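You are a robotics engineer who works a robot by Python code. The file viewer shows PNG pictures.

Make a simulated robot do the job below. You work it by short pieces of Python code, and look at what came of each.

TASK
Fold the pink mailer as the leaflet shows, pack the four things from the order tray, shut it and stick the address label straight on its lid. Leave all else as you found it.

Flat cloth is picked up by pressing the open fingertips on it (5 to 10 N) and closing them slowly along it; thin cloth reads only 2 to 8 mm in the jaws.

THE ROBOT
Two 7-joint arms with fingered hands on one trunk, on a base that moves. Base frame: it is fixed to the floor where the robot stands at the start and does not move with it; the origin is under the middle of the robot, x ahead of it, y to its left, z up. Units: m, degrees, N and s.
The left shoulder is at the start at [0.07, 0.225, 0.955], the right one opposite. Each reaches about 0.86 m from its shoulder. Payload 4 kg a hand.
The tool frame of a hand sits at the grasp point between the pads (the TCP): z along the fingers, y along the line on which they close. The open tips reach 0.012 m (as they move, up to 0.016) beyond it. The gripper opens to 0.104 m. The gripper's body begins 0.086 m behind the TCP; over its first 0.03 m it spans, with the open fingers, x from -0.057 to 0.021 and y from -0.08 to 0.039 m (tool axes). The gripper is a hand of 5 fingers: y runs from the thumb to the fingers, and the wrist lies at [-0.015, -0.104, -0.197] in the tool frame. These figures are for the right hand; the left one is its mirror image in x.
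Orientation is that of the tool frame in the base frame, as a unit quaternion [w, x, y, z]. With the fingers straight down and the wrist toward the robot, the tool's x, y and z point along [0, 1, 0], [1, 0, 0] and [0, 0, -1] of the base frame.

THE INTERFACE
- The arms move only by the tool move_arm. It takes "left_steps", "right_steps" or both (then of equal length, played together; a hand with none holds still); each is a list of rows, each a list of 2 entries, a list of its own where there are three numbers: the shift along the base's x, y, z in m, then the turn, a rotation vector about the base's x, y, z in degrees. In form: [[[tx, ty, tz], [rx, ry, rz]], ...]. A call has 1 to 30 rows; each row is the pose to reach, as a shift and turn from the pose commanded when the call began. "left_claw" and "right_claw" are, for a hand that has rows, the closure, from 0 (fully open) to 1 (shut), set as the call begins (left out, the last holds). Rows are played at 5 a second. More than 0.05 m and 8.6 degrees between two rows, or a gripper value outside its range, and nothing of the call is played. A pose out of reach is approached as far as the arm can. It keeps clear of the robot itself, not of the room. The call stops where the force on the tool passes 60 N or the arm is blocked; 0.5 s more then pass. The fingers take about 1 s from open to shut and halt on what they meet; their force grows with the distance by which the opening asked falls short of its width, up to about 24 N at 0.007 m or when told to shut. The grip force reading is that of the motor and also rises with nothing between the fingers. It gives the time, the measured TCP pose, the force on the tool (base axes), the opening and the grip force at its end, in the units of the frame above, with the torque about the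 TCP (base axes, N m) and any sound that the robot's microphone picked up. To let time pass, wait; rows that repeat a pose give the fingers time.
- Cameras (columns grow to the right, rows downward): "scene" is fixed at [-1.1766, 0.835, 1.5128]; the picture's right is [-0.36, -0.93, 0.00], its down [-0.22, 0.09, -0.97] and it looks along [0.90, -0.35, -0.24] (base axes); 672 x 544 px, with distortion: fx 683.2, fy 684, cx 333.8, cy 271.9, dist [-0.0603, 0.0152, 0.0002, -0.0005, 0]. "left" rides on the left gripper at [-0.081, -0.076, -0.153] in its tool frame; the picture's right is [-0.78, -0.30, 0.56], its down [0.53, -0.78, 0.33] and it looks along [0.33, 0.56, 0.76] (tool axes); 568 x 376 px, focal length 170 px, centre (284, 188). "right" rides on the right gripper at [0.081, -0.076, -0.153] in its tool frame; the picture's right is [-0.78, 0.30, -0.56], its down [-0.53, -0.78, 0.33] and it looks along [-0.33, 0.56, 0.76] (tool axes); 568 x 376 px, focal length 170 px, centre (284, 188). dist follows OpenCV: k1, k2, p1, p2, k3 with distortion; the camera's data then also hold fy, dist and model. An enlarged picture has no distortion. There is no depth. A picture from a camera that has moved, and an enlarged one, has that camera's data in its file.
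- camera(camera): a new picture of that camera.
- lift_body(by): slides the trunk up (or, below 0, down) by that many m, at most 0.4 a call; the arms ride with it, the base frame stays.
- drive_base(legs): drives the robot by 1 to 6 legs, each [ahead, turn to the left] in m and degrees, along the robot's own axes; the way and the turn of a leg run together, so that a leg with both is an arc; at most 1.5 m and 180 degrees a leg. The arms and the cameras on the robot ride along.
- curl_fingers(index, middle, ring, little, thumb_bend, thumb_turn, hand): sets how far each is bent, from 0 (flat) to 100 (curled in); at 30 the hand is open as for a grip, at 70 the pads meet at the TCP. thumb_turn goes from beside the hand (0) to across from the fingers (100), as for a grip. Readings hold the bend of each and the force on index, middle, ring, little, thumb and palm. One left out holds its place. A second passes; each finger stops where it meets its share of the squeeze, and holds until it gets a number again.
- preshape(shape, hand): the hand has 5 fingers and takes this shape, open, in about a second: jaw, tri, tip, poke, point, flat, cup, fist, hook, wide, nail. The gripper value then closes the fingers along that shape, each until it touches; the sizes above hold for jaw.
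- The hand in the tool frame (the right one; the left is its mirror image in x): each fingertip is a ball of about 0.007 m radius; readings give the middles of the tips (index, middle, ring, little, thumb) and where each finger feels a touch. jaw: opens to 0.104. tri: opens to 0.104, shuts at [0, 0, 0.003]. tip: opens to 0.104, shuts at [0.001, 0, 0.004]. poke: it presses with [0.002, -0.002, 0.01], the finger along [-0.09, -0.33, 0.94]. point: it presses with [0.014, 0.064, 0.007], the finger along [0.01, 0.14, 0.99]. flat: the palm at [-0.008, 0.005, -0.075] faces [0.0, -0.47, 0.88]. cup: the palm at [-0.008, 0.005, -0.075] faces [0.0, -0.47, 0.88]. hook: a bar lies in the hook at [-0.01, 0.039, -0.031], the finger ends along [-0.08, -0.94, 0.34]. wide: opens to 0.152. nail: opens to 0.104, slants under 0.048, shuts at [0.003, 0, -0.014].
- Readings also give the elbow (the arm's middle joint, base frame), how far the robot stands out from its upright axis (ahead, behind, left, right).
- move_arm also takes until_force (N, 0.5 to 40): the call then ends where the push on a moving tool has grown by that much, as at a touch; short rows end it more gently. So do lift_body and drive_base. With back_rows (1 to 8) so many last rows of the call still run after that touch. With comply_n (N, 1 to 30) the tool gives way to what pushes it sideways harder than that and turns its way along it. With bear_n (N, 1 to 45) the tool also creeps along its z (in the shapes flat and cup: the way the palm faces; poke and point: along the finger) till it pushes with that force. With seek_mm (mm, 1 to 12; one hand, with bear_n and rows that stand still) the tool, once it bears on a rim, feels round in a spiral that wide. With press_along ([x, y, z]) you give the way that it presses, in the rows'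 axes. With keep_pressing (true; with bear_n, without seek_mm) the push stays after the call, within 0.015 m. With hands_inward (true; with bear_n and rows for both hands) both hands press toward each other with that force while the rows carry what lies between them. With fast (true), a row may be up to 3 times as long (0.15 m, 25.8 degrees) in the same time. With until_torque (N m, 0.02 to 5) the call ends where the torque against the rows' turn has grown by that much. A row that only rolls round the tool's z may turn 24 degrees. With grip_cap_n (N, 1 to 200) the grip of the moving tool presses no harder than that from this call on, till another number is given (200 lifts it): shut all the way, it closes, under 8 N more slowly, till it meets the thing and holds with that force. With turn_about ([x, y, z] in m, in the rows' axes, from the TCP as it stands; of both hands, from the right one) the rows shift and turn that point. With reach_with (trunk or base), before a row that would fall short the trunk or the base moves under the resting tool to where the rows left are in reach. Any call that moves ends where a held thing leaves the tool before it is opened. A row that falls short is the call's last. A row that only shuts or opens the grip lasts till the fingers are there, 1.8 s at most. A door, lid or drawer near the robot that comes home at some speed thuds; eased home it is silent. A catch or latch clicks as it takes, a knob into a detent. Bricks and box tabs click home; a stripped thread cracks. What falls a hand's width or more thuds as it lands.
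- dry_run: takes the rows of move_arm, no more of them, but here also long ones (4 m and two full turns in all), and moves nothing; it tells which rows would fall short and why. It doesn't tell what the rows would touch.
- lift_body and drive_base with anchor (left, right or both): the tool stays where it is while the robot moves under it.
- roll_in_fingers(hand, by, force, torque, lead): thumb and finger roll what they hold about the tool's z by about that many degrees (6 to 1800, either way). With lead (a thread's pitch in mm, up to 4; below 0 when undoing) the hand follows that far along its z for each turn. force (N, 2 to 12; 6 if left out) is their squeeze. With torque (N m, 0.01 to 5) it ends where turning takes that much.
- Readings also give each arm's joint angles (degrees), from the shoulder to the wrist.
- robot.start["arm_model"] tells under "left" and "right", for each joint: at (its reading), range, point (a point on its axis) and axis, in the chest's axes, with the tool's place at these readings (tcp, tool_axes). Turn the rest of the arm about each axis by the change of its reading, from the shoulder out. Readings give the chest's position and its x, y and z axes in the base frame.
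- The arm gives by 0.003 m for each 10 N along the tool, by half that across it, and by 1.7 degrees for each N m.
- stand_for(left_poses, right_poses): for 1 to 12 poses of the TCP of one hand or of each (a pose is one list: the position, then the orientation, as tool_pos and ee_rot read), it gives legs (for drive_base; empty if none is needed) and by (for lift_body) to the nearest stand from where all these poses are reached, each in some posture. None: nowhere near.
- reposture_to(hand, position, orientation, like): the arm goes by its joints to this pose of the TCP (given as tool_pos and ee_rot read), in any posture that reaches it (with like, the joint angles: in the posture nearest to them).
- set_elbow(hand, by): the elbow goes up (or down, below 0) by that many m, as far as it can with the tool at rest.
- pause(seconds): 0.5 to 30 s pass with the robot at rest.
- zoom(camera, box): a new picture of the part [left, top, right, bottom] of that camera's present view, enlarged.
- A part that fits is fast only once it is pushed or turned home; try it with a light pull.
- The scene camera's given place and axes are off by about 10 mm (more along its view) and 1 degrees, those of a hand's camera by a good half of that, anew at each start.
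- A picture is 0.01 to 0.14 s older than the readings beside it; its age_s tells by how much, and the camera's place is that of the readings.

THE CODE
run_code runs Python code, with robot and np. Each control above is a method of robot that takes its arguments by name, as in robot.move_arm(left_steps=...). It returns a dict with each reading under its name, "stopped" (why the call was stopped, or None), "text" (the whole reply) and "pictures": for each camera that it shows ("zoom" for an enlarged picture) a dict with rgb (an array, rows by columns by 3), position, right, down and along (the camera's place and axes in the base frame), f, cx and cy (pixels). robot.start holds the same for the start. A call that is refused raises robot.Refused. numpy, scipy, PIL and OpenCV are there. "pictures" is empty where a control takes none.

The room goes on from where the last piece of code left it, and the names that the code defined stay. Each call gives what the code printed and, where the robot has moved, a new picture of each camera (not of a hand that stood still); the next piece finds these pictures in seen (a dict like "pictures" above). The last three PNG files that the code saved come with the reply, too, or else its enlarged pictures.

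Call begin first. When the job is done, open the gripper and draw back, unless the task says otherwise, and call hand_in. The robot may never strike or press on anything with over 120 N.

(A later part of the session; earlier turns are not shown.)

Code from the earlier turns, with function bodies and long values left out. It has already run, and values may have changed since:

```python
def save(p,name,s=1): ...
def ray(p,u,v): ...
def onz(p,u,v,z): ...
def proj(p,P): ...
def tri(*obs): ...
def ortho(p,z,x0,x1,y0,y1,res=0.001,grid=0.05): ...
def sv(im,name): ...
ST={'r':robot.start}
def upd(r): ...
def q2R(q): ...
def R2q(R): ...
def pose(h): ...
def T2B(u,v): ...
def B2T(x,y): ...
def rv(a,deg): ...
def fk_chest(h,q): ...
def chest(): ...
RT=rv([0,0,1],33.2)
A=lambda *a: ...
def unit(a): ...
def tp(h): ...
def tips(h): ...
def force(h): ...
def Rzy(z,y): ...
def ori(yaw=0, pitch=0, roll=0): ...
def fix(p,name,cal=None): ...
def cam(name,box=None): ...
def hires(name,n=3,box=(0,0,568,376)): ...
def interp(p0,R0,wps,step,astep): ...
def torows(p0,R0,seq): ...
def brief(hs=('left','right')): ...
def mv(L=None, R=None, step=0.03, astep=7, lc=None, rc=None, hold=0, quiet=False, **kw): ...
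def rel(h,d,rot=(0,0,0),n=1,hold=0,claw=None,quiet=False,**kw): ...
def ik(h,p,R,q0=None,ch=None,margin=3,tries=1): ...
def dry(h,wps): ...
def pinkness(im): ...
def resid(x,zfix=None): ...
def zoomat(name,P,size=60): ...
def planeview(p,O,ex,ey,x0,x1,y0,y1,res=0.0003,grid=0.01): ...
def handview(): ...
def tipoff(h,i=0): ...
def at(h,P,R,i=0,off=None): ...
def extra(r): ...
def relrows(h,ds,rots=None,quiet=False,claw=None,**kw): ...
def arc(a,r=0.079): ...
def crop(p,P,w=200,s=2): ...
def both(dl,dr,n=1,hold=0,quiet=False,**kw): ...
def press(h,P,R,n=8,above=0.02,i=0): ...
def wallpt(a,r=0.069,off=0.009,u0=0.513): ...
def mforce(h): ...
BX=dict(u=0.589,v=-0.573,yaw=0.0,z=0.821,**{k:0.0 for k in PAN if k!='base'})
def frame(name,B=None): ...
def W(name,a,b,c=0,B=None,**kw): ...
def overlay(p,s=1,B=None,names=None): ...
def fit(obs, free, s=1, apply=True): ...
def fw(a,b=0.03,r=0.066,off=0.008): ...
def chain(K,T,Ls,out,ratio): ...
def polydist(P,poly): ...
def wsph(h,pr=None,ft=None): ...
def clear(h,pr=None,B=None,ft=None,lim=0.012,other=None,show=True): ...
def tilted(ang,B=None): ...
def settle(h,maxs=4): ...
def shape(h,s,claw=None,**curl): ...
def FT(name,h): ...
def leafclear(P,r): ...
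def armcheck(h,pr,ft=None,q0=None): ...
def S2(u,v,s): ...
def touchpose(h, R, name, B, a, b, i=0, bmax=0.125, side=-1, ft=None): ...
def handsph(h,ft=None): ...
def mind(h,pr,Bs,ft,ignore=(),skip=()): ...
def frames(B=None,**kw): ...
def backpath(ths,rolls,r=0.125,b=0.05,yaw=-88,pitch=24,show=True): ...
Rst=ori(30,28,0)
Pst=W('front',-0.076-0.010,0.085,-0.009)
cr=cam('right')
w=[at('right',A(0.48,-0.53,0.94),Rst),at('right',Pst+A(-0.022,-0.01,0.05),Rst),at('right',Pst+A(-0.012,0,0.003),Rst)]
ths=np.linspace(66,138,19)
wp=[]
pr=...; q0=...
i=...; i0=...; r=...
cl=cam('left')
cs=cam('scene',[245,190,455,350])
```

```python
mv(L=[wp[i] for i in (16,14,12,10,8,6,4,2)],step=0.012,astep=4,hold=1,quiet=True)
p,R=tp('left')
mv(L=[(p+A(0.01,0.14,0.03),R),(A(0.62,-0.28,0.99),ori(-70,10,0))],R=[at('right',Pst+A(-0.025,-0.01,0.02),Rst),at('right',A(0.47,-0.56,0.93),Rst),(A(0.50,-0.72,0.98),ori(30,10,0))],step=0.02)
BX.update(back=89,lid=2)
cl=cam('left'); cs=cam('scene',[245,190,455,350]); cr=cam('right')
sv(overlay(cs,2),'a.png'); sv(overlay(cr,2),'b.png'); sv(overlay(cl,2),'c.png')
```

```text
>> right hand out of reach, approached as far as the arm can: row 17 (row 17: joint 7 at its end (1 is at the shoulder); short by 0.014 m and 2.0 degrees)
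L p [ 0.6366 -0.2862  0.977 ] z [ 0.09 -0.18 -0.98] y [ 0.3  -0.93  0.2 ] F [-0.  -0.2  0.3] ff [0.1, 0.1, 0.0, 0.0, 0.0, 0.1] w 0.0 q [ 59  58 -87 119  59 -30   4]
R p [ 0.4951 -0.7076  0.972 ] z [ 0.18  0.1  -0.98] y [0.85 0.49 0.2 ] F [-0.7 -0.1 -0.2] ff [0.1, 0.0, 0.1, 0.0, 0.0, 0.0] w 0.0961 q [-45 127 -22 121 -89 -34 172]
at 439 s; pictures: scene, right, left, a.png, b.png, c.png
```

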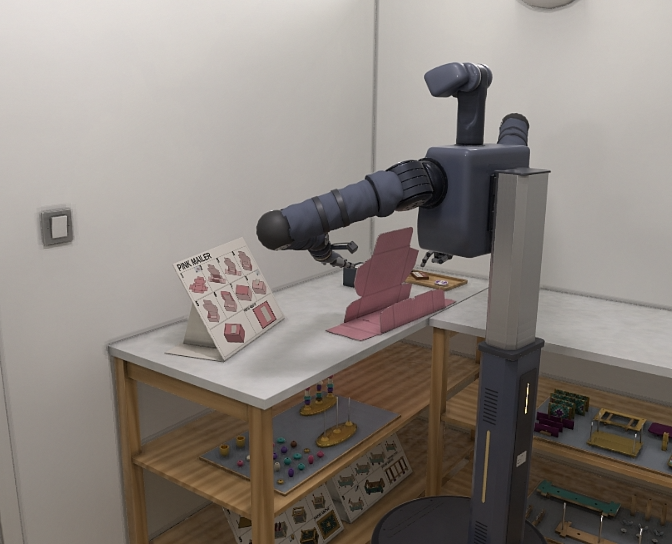

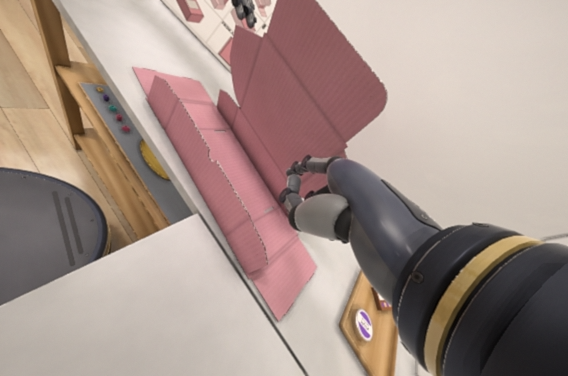

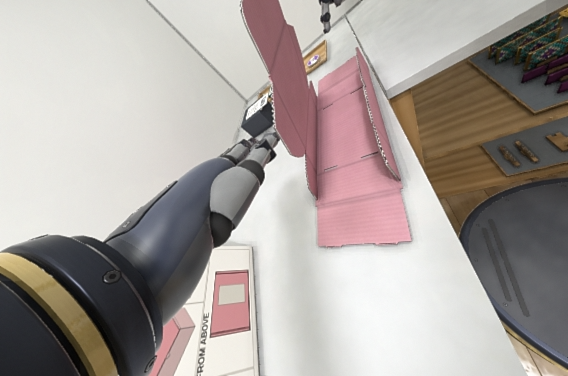

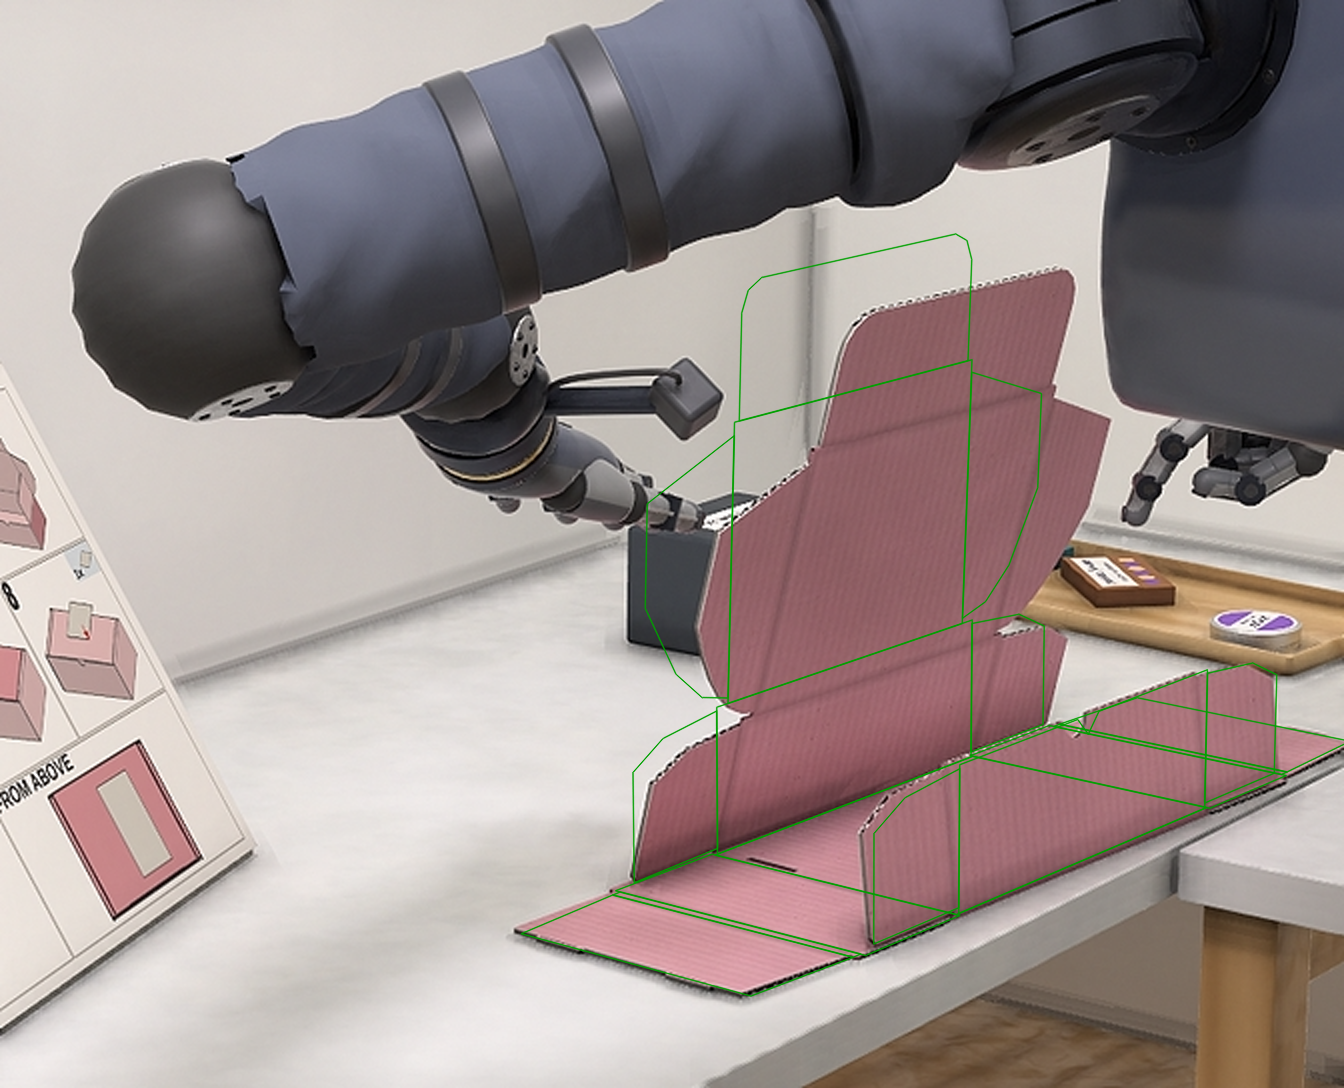

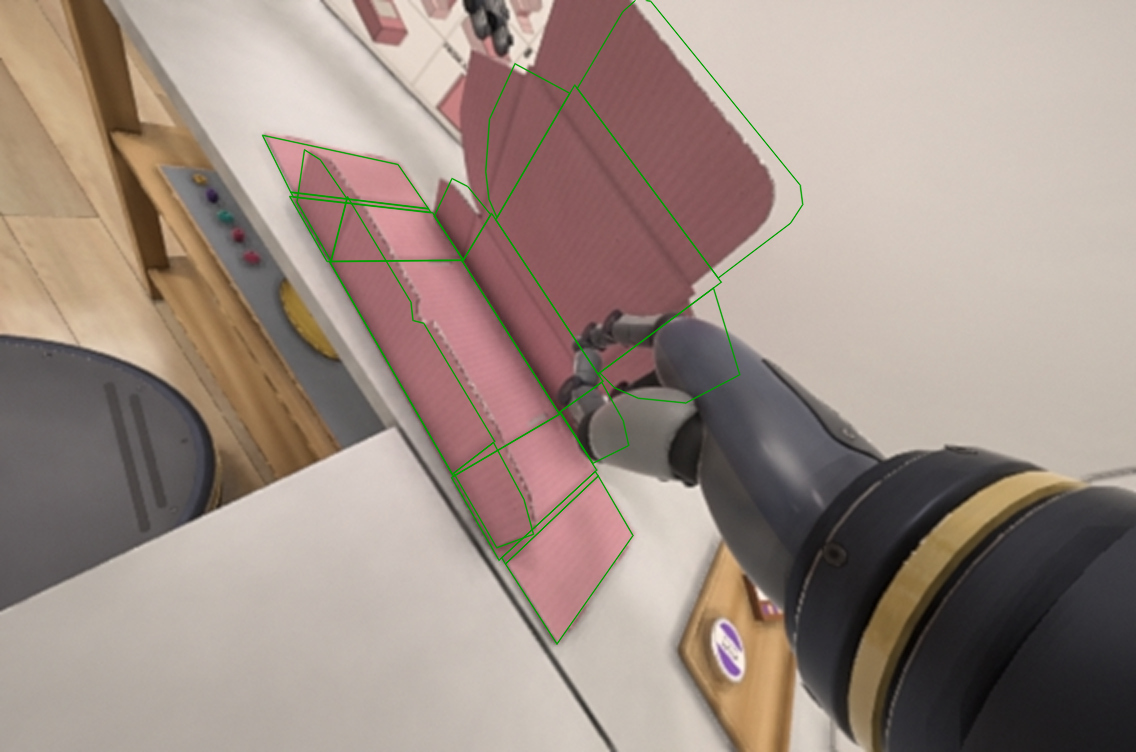

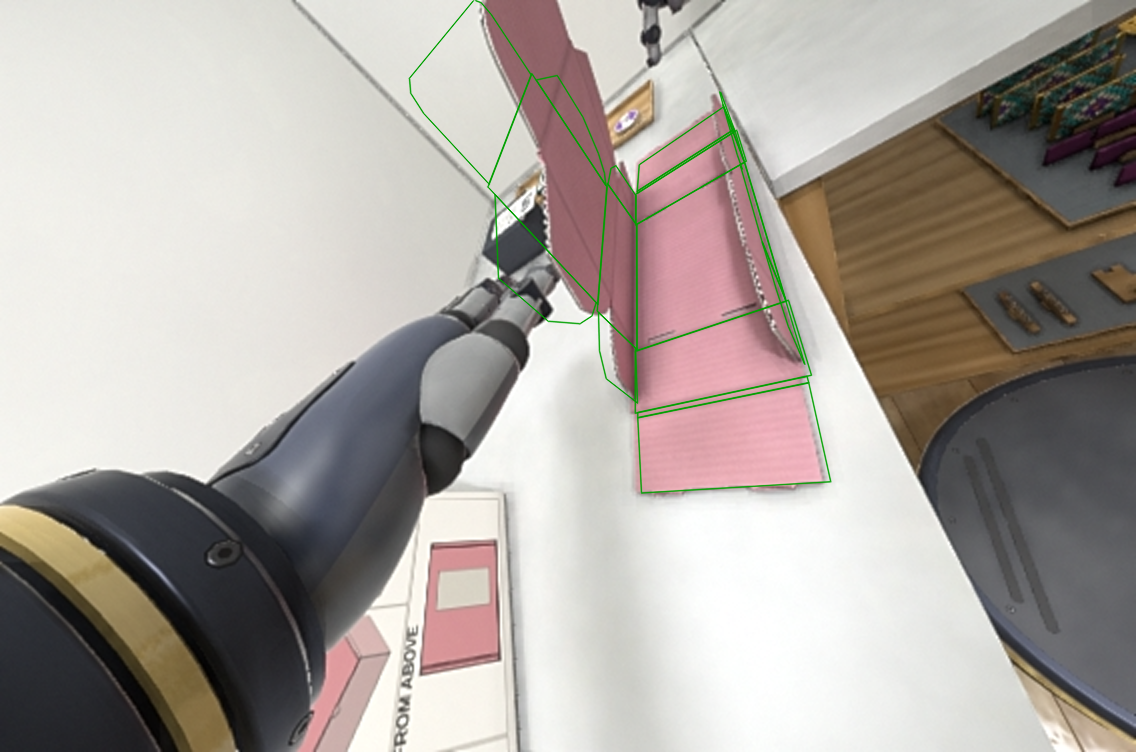

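```python
fit([(cs,745,994,'siL',-.071,.279),(cs,515,930,'siL',.071,.279),(cr,263,135,'siL',-.071,.279),(cr,557,643,'siR',-.071,-.279),(cr,633,536,'siR',.071,-.279),(cl,637,493,'siL',.071,.279),(cl,824,482,'siL',-.071,.279),(cs,1111,419,'duR',.274,-.176),(cs,722,531,'duL',.274,.176),(cs,652,784,'beL',.137,.1875),(cs,1066,640,'beR',.137,-.1875),(cs,860,832,'feL',-.135,.1875),(cr,472,50,'duL',.274,.176),(cr,417,300,'front',-.153,.01),(cs,750,714,'lid',.155,.106)],['u','v','yaw','back','lid','front'],2)
upd(robot.pause(seconds=10))
cs=cam('scene',[245,190,455,350]); sv(overlay(cs,2),'a.png')
dry('right',[(A(0.42,-0.86,1.0),ori(10,10,0))])
print(ik('right',A(0.42,-0.86,1.0),ori(10,10,0),q0=[10,70,-50,110,20,-40,50]))
```

```text
{'u': 0.5864, 'v': -0.5712, 'yaw': -4.4438, 'back': 104.0651, 'lid': 1.167, 'front': 94.632} res [-0.8  0.2 -0.1  1.   1.3 -0.  -0.4 -0.8 -0.2 -0.9  0.4  0.1  0.3  0.6
  1.4 -1.4 -0.9 -0.5 -0.  -1.2 -0.6 -3.5  0.5 -0.4 -0.4 -1.6  0.5 -0.1
  2.3 -0.2]
right hand would fall short: row 1 (row 1: joint 7 at its end (1 is at the shoulder); short by 0.166 m and 19.0 degrees; another posture of the arm reaches the last pose; with reach_with the robot looks for a place from which the rows are in reach)
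right fingertips at the last pose, as now bent (base frame): [[0.858, -0.44, 1.01], [0.817, -0.51, 1.054], [0.824, -0.524, 1.059], [0.832, -0.533, 1.064], [0.829, -0.461, 1.032]]
(np.float64(4.4355399131526954e-05), array([ 43.6923, 112.7873, -90.6245, 111.5239,   7.234 ,  15.8472,
        68.3703]), array([ 0.084 , -0.8357,  1.402 ]), array([ 0.2876, -0.8986,  1.1761]))
at 449 s; pictures: scene, a.png
```

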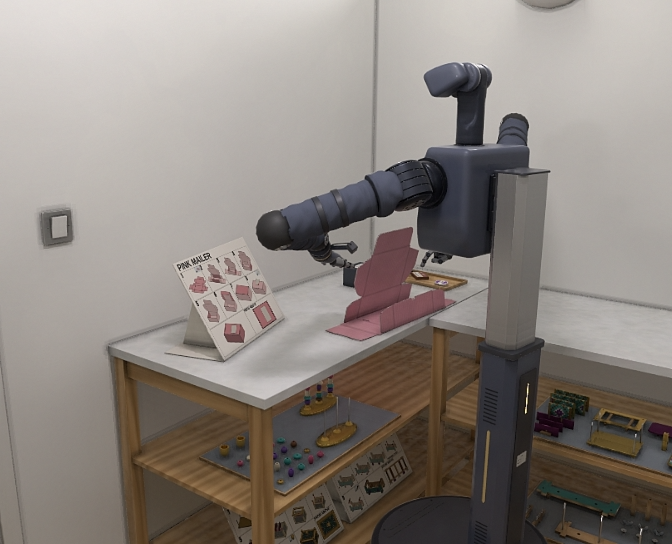

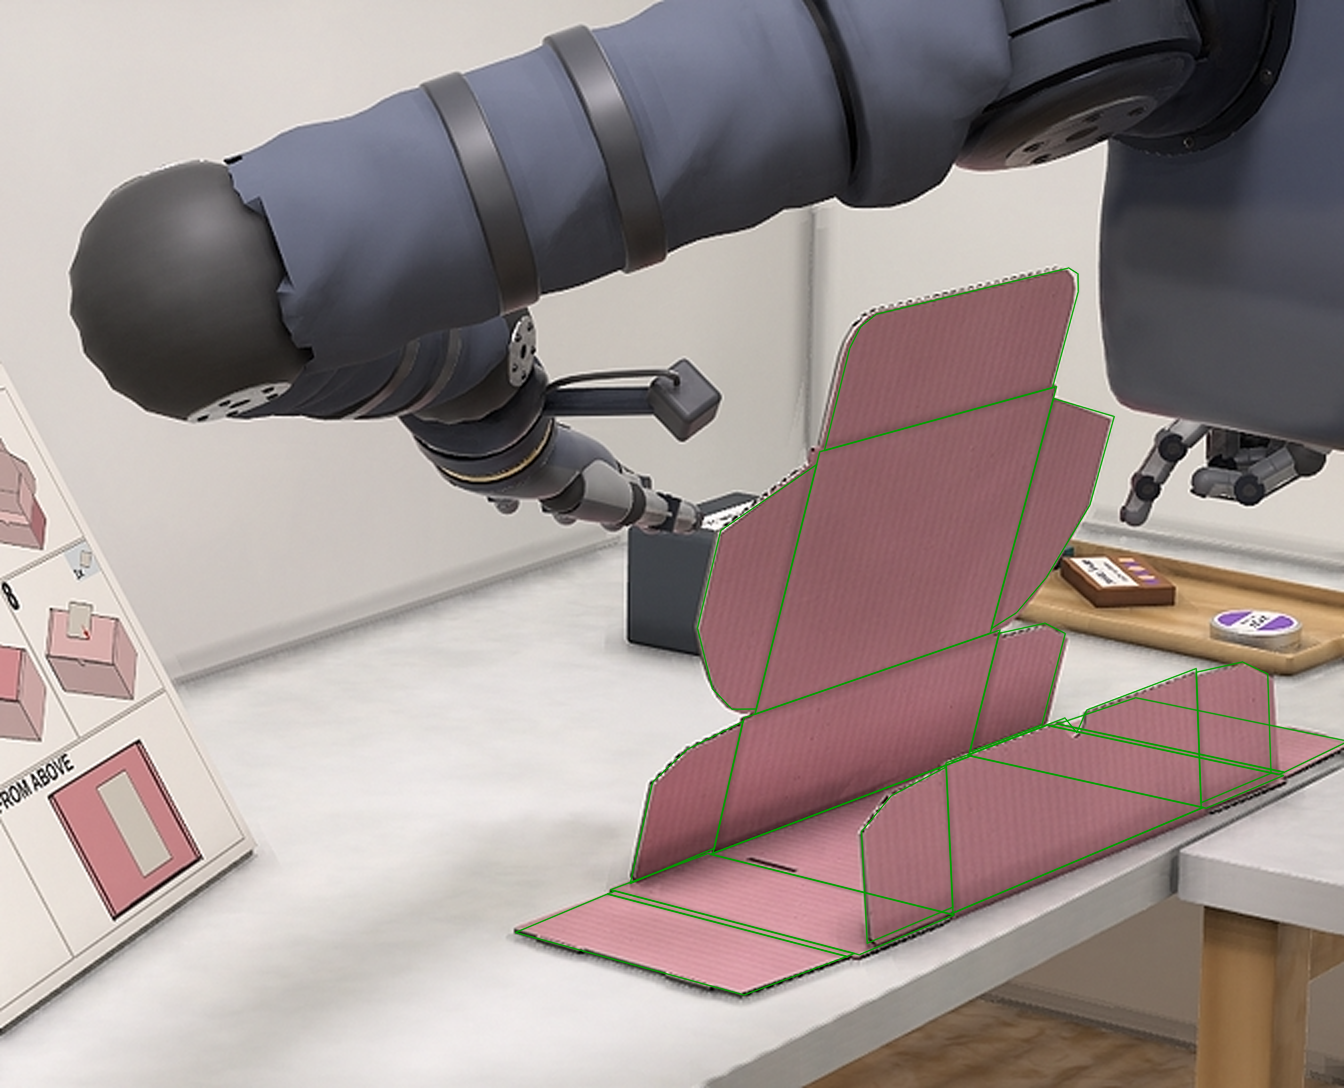

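```python
for P_,R_ in [(A(0.45,-0.72,0.98),ori(30,10,0)),(A(0.40,-0.74,0.98),ori(50,10,0)),(A(0.40,-0.78,0.96),ori(60,20,0)),(A(0.38,-0.80,0.95),ori(60,0,0))]:
    print(ik('right',P_,R_)[:3]); dry('right',[(P_,R_)])
```

```text
(np.float64(0.004889002911857024), array([-39.5876, 128.089 , -34.3175, 125.6082, -90.0098, -38.3739,
       169.    ]), array([ 0.3011, -0.8278,  1.4626]))
every row is in reach
right fingertips at the last pose, as now bent (base frame): [[0.787, -0.298, 0.99], [0.772, -0.378, 1.034], [0.784, -0.388, 1.039], [0.794, -0.394, 1.044], [0.767, -0.327, 1.012]]
(np.float64(0.008511017250029597), array([ -58.8067,  144.    ,  -42.4131,  117.7663, -103.8871,  -66.8479,
        169.    ]), array([ 0.4029, -0.7829,  1.4446]))
right hand would fall short: row 1 (row 1: joint 7 at its end (1 is at the shoulder); short by 0.09 m and 18.0 degrees; another posture of the arm reaches the last pose; with reach_with the robot looks for a place from which the rows are in reach)
right fingertips at the last pose, as now bent (base frame): [[0.734, -0.34, 0.99], [0.748, -0.42, 1.034], [0.762, -0.426, 1.039], [0.774, -0.428, 1.044], [0.725, -0.374, 1.012]]
(np.float64(0.026193265465622718), array([ -63.    ,  134.6043,  -39.3474,  102.8257, -117.4539,  -74.5026,
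        169.    ]), array([ 0.3727, -0.8172,  1.4103]))
right hand would fall short: row 1 (row 1: joint 7 at its end (1 is at the shoulder); short by 0.119 m and 30.0 degrees; another posture of the arm reaches the last pose; with reach_with the robot looks for a place from which the rows are in reach)
right fingertips at the last pose, as now bent (base frame): [[0.746, -0.378, 0.981], [0.773, -0.461, 1.011], [0.789, -0.465, 1.014], [0.801, -0.466, 1.019], [0.743, -0.417, 0.996]]
(np.float64(0.011668171235257421), array([ -63.    ,  144.    ,  -42.6028,  108.4034, -110.2733,  -61.0789,
        169.    ]), array([ 0.411 , -0.7844,  1.4275]))
right hand would fall short: row 1 (row 1: joint 7 at its end (1 is at the shoulder); short by 0.147 m and 31.0 degrees; another posture of the arm reaches the last pose; with reach_with the robot looks for a place from which the rows are in reach)
right fingertips at the last pose, as now bent (base frame): [[0.74, -0.402, 0.95], [0.767, -0.47, 1.006], [0.782, -0.472, 1.011], [0.794, -0.471, 1.016], [0.737, -0.433, 0.977]]
at 449 s; pictures: scene
```

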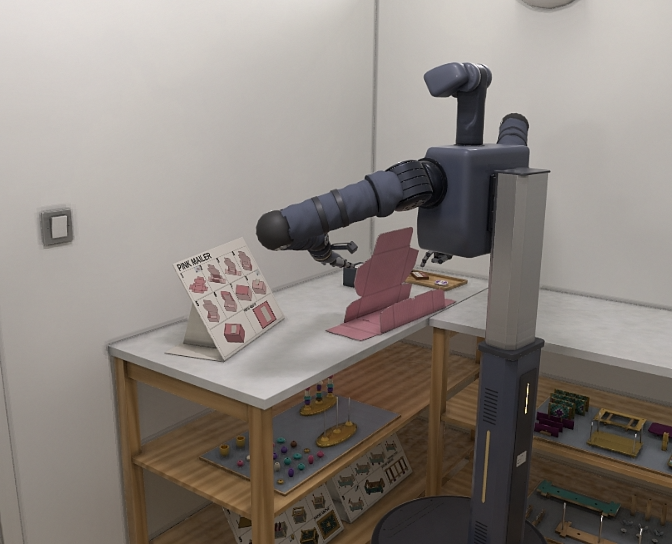

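```python
mv(R=(A(0.46,-0.72,0.98),ori(20,5,0)))
r=upd(robot.set_elbow(hand='right',by=-0.3)); extra(r); brief(['right']); print(RT.T@np.array(r['right_elbow']))
```

```text
R p [ 0.4562 -0.7216  0.9796] z [ 0.09  0.03 -1.  ] y [0.94 0.34 0.09] F [ 0.   0.2 -0.7] ff [0.0, 0.0, 0.0, 0.0, 0.1, 0.0] w 0.0961 q [-36 126 -32 129 -72 -30 161]
  >> right hand out of reach, approached as far as the arm can: row 1
R p [ 0.4559 -0.7219  0.9796] z [ 0.09  0.03 -1.  ] y [0.94 0.34 0.09] F [0.2 0.5 0.3] ff [0.1, 0.0, 0.0, 0.1, 0.0, 0.1] w 0.0961 q [ 14 105 -62 128   6  -6  68]
[ 0.1489 -0.8586  1.3905]
at 453 s; pictures: scene, right
```

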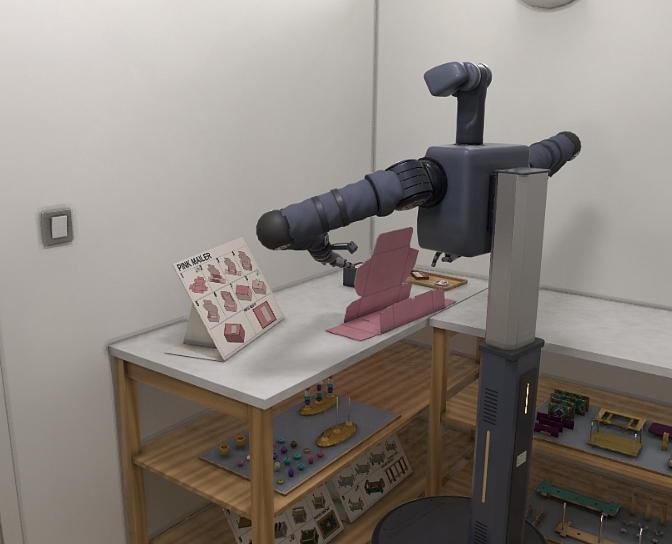

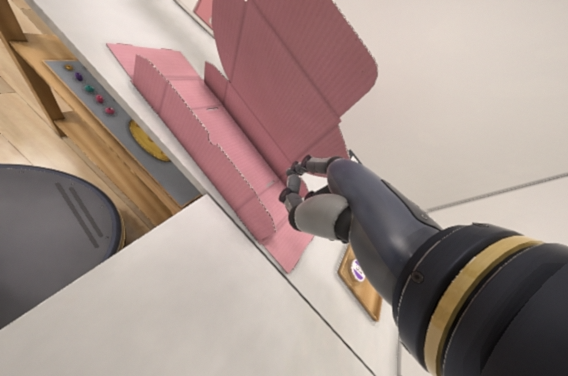

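```python
r=upd(robot.set_elbow(hand='right',by=-0.15)); brief(['right'])
mv(L=(A(0.56,-0.30,0.99),ori(-75,10,0)),quiet=True)
shape('left','poke')
RLh=ori(-80,16,0); P=W('base',-0.028,0.085,0.008)
pr=at('left',P,RLh); clear('left',pr); armcheck('left',pr)
for dz in (0.04,0.08,0.12): clear('left',(pr[0]+A(0,0.02*dz/0.04,dz),pr[1]))
Rp=ori(25,35,0)
def lidpt(th,r=0.15,b=-0.02,c=0.008): return W('lid',0.076+r,b,c,back=th)
for th in (110,90,70):
    x=at('right',lidpt(th),Rp); armcheck('right',x); clear('right',x,dict(BX,back=min(th,104)),other=wsph('left',pr))
```

```text
R p [ 0.4559 -0.7218  0.9795] z [ 0.09  0.03 -1.  ] y [0.94 0.34 0.09] F [-0.2  0.2  0.9] ff [0.0, 0.0, 0.1, 0.0, 0.1, 0.0] w 0.0961 q [ 107  111 -137  129   72  -29  -11]
l base/index_tip:0 table/index_tip:2 feL/thumb:10
l ik 0.0000 [ 43  21 -91  90  31 -21  16] elbow [ 0.52 -0.04  1.09] wrist [ 0.55 -0.33  0.99] leaf 0.288 0.292 forearm z 0.122
l duL/palm:12
l duL/palm:3 duL/little:7
l duL/little:5 duL/palm:11
r ik 0.0001 [  79   69 -143  112   95   43  -28] elbow [ 0.28 -0.86  1.28] wrist [ 0.39 -0.72  1.02] leaf 0.396 0.602 forearm z 0.154
r other/index_tip/middle:97
r ik 0.0000 [  78   67 -135  108   97   37  -25] elbow [ 0.3  -0.86  1.28] wrist [ 0.44 -0.73  1.04] leaf 0.372 0.573 forearm z 0.167
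r lid/index_tip:0 lid/index:7 other/index_tip/palm:119
r ik 0.0000 [  71   63 -123  100   95   30  -20] elbow [ 0.31 -0.85  1.26] wrist [ 0.49 -0.73  1.03] leaf 0.345 0.540 forearm z 0.161
r lid/index_tip:0 other/thumb_tip/palm:136
at 459 s; pictures: scene, left
```

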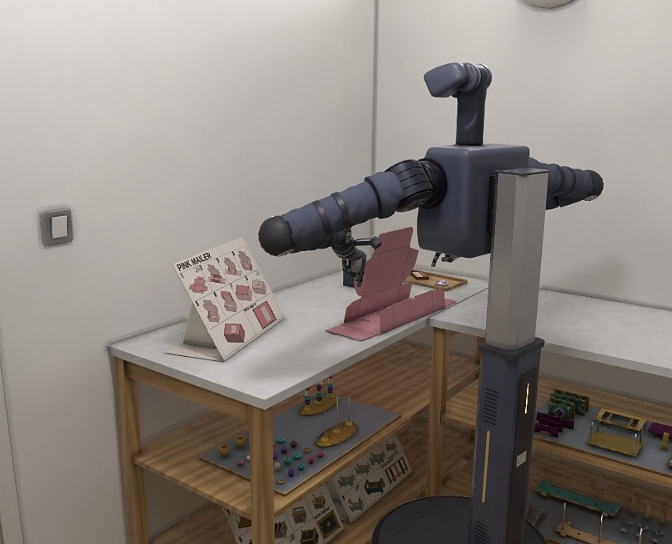

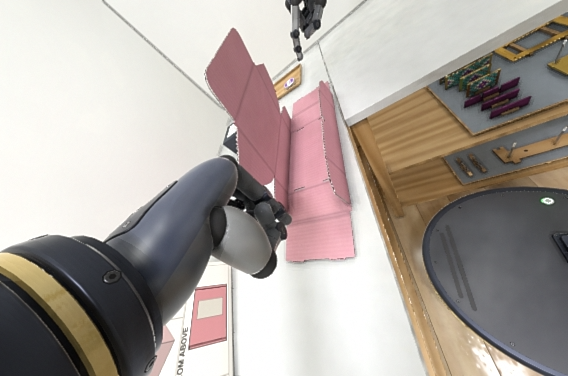

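```python
def repost(h,p,R,like,go=True):
    e,q,el,wr=ik(h,p,R,q0=like); q0=np.array(ST['r'][h+'_joint angles']); c,C=chest(); worst=[]
    for t in np.linspace(0,1,9):
        pp,RR,pts,_=fk_chest(h,q0+(q-q0)*t); P_=RT.T@(c+C@pp); R_=RT.T@C@RR
        worst.append((np.round(P_,2).tolist(),round(mind(h,(P_,R_),[frames()],None)[0],3)))
    print(np.round(q),worst)
    if go and min(w[1] for w in worst)>0.03:
        r=upd(robot.reposture_to(hand=h,position=(RT@p).tolist(),orientation=R2q(RT@R),like=[float(x) for x in q])); extra(r); brief([h])
repost('right',A(0.46,-0.70,0.97),ori(15,10,0),[20,70,-55,120,20,-40,50])
w=[(pr[0]+A(0,0.16,0.10),pr[1]),(pr[0]+A(0,0.13,0.03),pr[1]),(pr[0]+A(0,0,0.022),pr[1])]
for x in w+[(pr[0]+A(0,0.06,0.026),pr[1])]: clear('left',x)
mv(L=w,step=0.02,quiet=True)
press('left',P,RLh,10)
```

```text
[ 26. 101. -77. 132. -24. -14.  97.] [([0.46, -0.72, 0.98], 0.079), ([0.45, -0.75, 0.98], 0.077), ([0.45, -0.76, 0.98], 0.078), ([0.45, -0.77, 0.98], 0.082), ([0.45, -0.77, 0.98], 0.079), ([0.46, -0.77, 0.98], 0.075), ([0.46, -0.75, 0.98], 0.073), ([0.46, -0.73, 0.98], 0.075), ([0.46, -0.7, 0.97], 0.075)]
R p [ 0.4575 -0.7002  0.9688] z [ 0.17  0.04 -0.98] y [0.95 0.25 0.17] F [ 0.3  1.  -0.9] ff [0.1, 0.0, 0.1, 0.1, 0.0, 0.0] w 0.0961 q [ 28 100 -79 132 -24 -15  96]
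l 
l 
l feL/thumb:12
l 
STOPPED stopped in row 10 (left hand): the force on the tool changed by as much as was asked; the commanded pose now lies on the row's line, as far along as the tool got
L p [ 0.5645 -0.4837  0.8327] z [ 0.05 -0.28 -0.96] y [ 0.16 -0.95  0.28] F [-0.6  2.3 10.6] ff [9.9, 0.0, 0.0, 0.0, 0.1, 0.1] w 0.0 q [ 39  21 -86  89  37 -22   6]
tip [ 0.5627 -0.4847  0.8295]
at 470 s; pictures: scene, right, left
```

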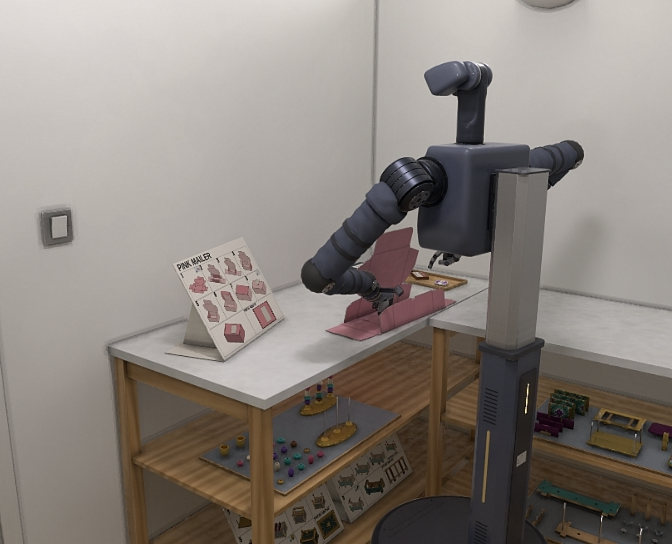

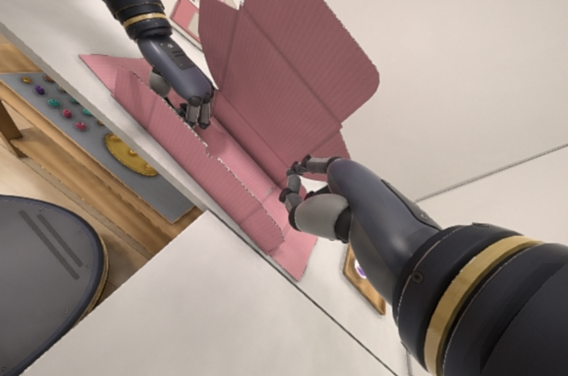

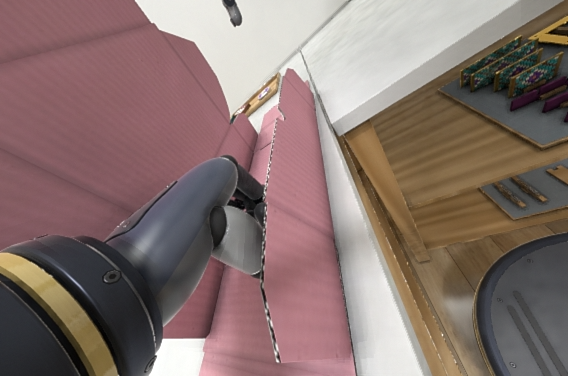

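```python
Rp=ori(18,30,0)
mv(R=[at('right',lidpt(118),Rp)],step=0.02,quiet=True)
def sweep(h,fn,angs,R,i=0,fi=None):
    out=[]
    for a_ in angs:
        r=mv(**{h[0].upper():at(h,fn(a_),R,i)},step=0.01,hold=1,quiet=True); out.append((a_,r[h+'_finger forces'][i if fi is None else fi]))
    print(out)
sweep('right',lidpt,[104,96,88,80,72,64,72,80,88,96,104,112],Rp)
BX['back']=92
cl=cam('left'); cs=cam('scene',[245,190,455,350]); cr=cam('right')
sv(overlay(cs,2),'a.png')
```

```text
[(104, 0.0), (96, 0.2), (88, 0.1), (80, 0.4), (72, 0.5), (64, 0.6), (72, 0.1), (80, 0.1), (88, 0.0), (96, 0.1), (104, 0.1), (112, 0.0)]
at 487 s; pictures: scene, right, a.png
```

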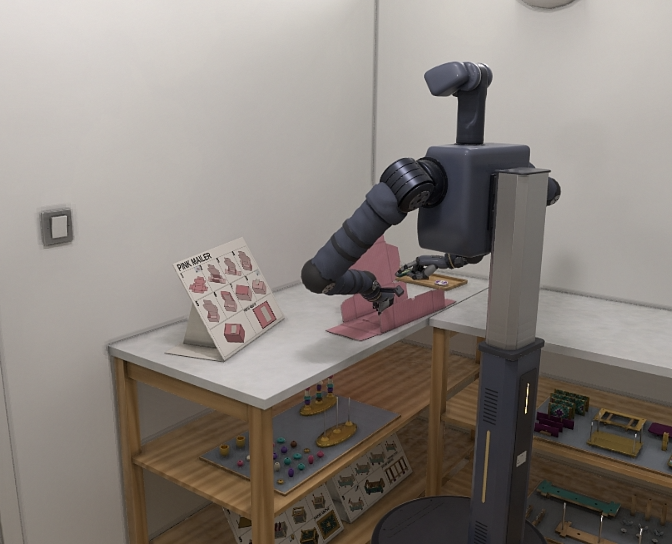

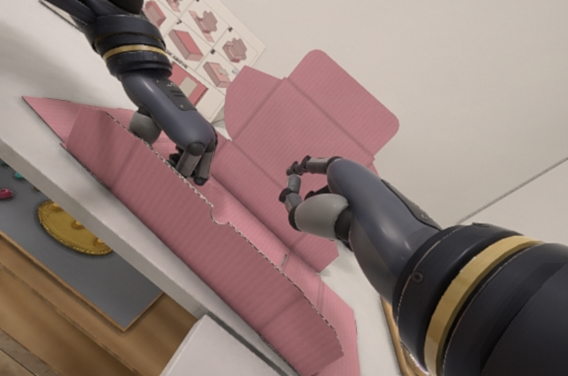

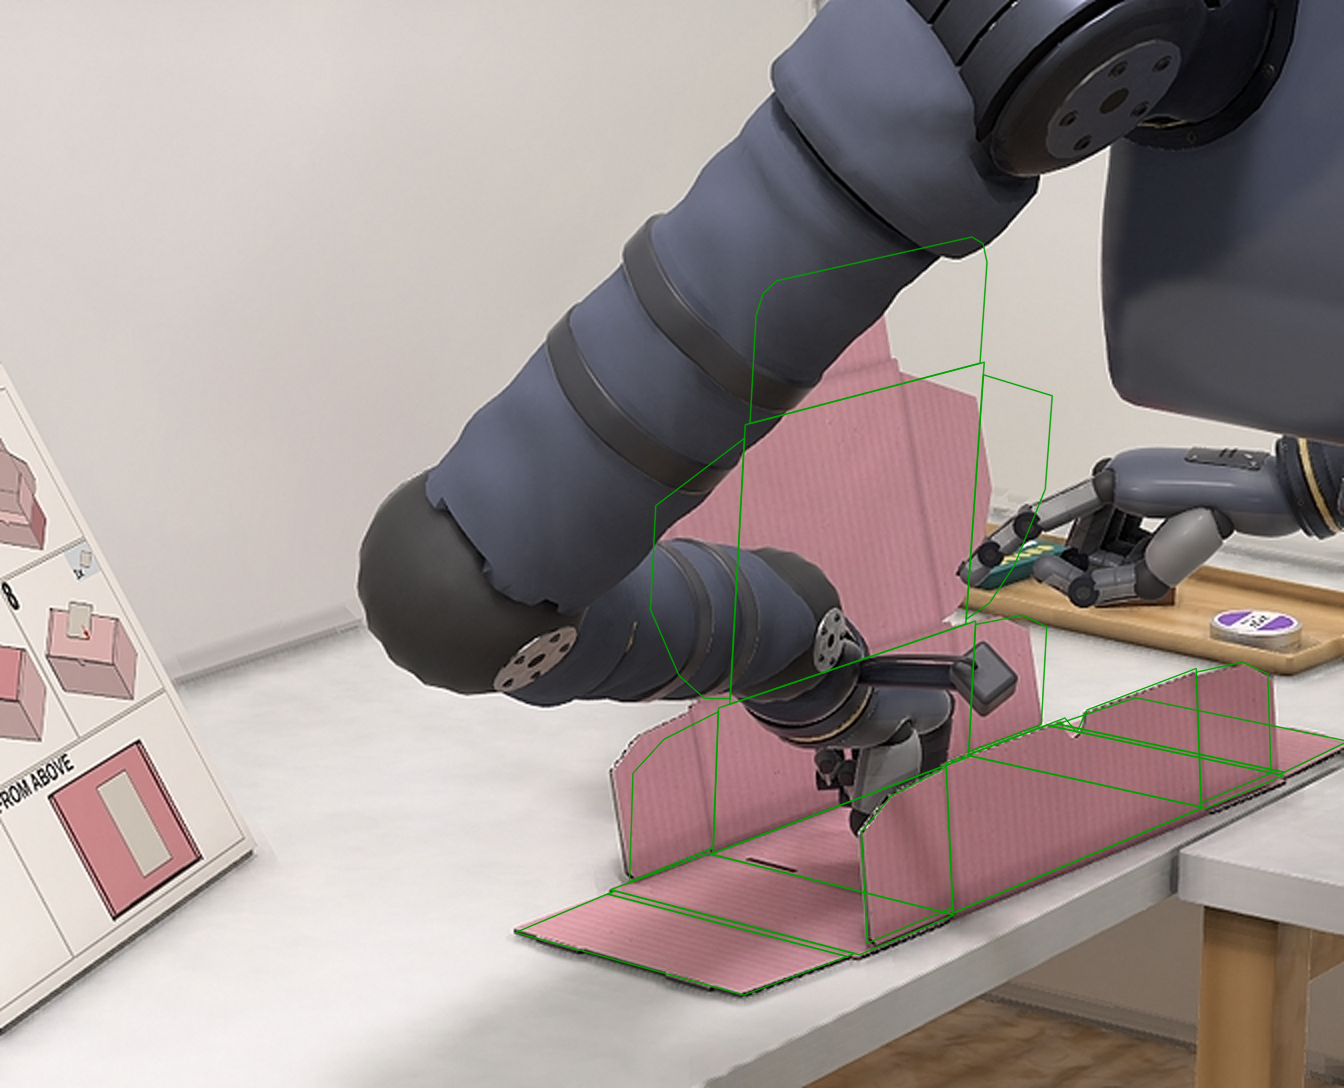

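```python
fit([(cs,978,398,'duR',.274,-.176),(cs,612,768,'beL',.137,.1875),(cs,1029,626,'beR',.137,-.1875),(cr,491,131,'duL',.274,.176),(cs,897,358,'lid',.304,-.106)],['back','lid'],2)
Rk=ori(0,-5,0)
def fin(th,b=-0.06,r=0.064): return W('front',-0.076-r,b,0.007,front=th)
w=[at('right',fin(104)+A(0,0,0.05),Rk),at('right',fin(104),Rk)]
for x in w+[at('right',fin(76),Rk)]: clear('right',x,other=wsph('left')); armcheck('right',x)
mv(R=w,step=0.015,quiet=True)
sweep('right',fin,[96,90,84,77,84,90,96,102],Rk)
mv(R=[at('right',fin(104)+A(0,0,0.05),Rk),at('right',A(0.56,-0.68,1.0),ori(15,5,0))],step=0.02)
BX['front']=89
cl=cam('left'); cs=cam('scene',[245,190,455,350]); cr=cam('right')
sv(overlay(cs,2),'a.png'); sv(overlay(cl,2),'b.png'); sv(overlay(cr,2),'c.png')
```

```text
{'back': 80.3327, 'lid': -3.6527} res [-0.2 -3.6  0.7  0.4 -0.5 -0.9  0.1 -0.7 -0.6 -0.5]
r other/index_tip/index:123
r ik 0.0000 [ 46  83 -91 137  18 -50  71] elbow [ 0.2  -0.87  1.28] wrist [ 0.38 -0.66  1.14] leaf 0.461 0.616 forearm z 0.272
r front/index:9 front/index_tip:9 front/thumb_tip:10 other/index_tip/middle:119
r ik 0.0000 [ 43  77 -95 130   9 -47  77] elbow [ 0.22 -0.86  1.26] wrist [ 0.38 -0.66  1.09] leaf 0.451 0.595 forearm z 0.222
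r front/index:6 front/index_tip:6 other/index/index:130
r ik 0.0000 [ 38  81 -94 134   3 -47  81] elbow [ 0.2  -0.87  1.27] wrist [ 0.35 -0.65  1.1 ] leaf 0.473 0.619 forearm z 0.226
[(96, 0.0), (90, 0.4), (84, 0.5), (77, 0.9), (84, 0.1), (90, 0.0), (96, 0.0), (102, 0.1)]
R p [ 0.5028 -0.7098  0.9948] z [ 0.09  0.02 -1.  ] y [0.96 0.26 0.09] F [ 0.1 -0.2  0.2] ff [0.0, 0.0, 0.0, 0.1, 0.0, 0.1] w 0.0 q [ 47  96 -82 129  44 -21  34]
at 498 s; pictures: scene, right, a.png, b.png, c.png
```

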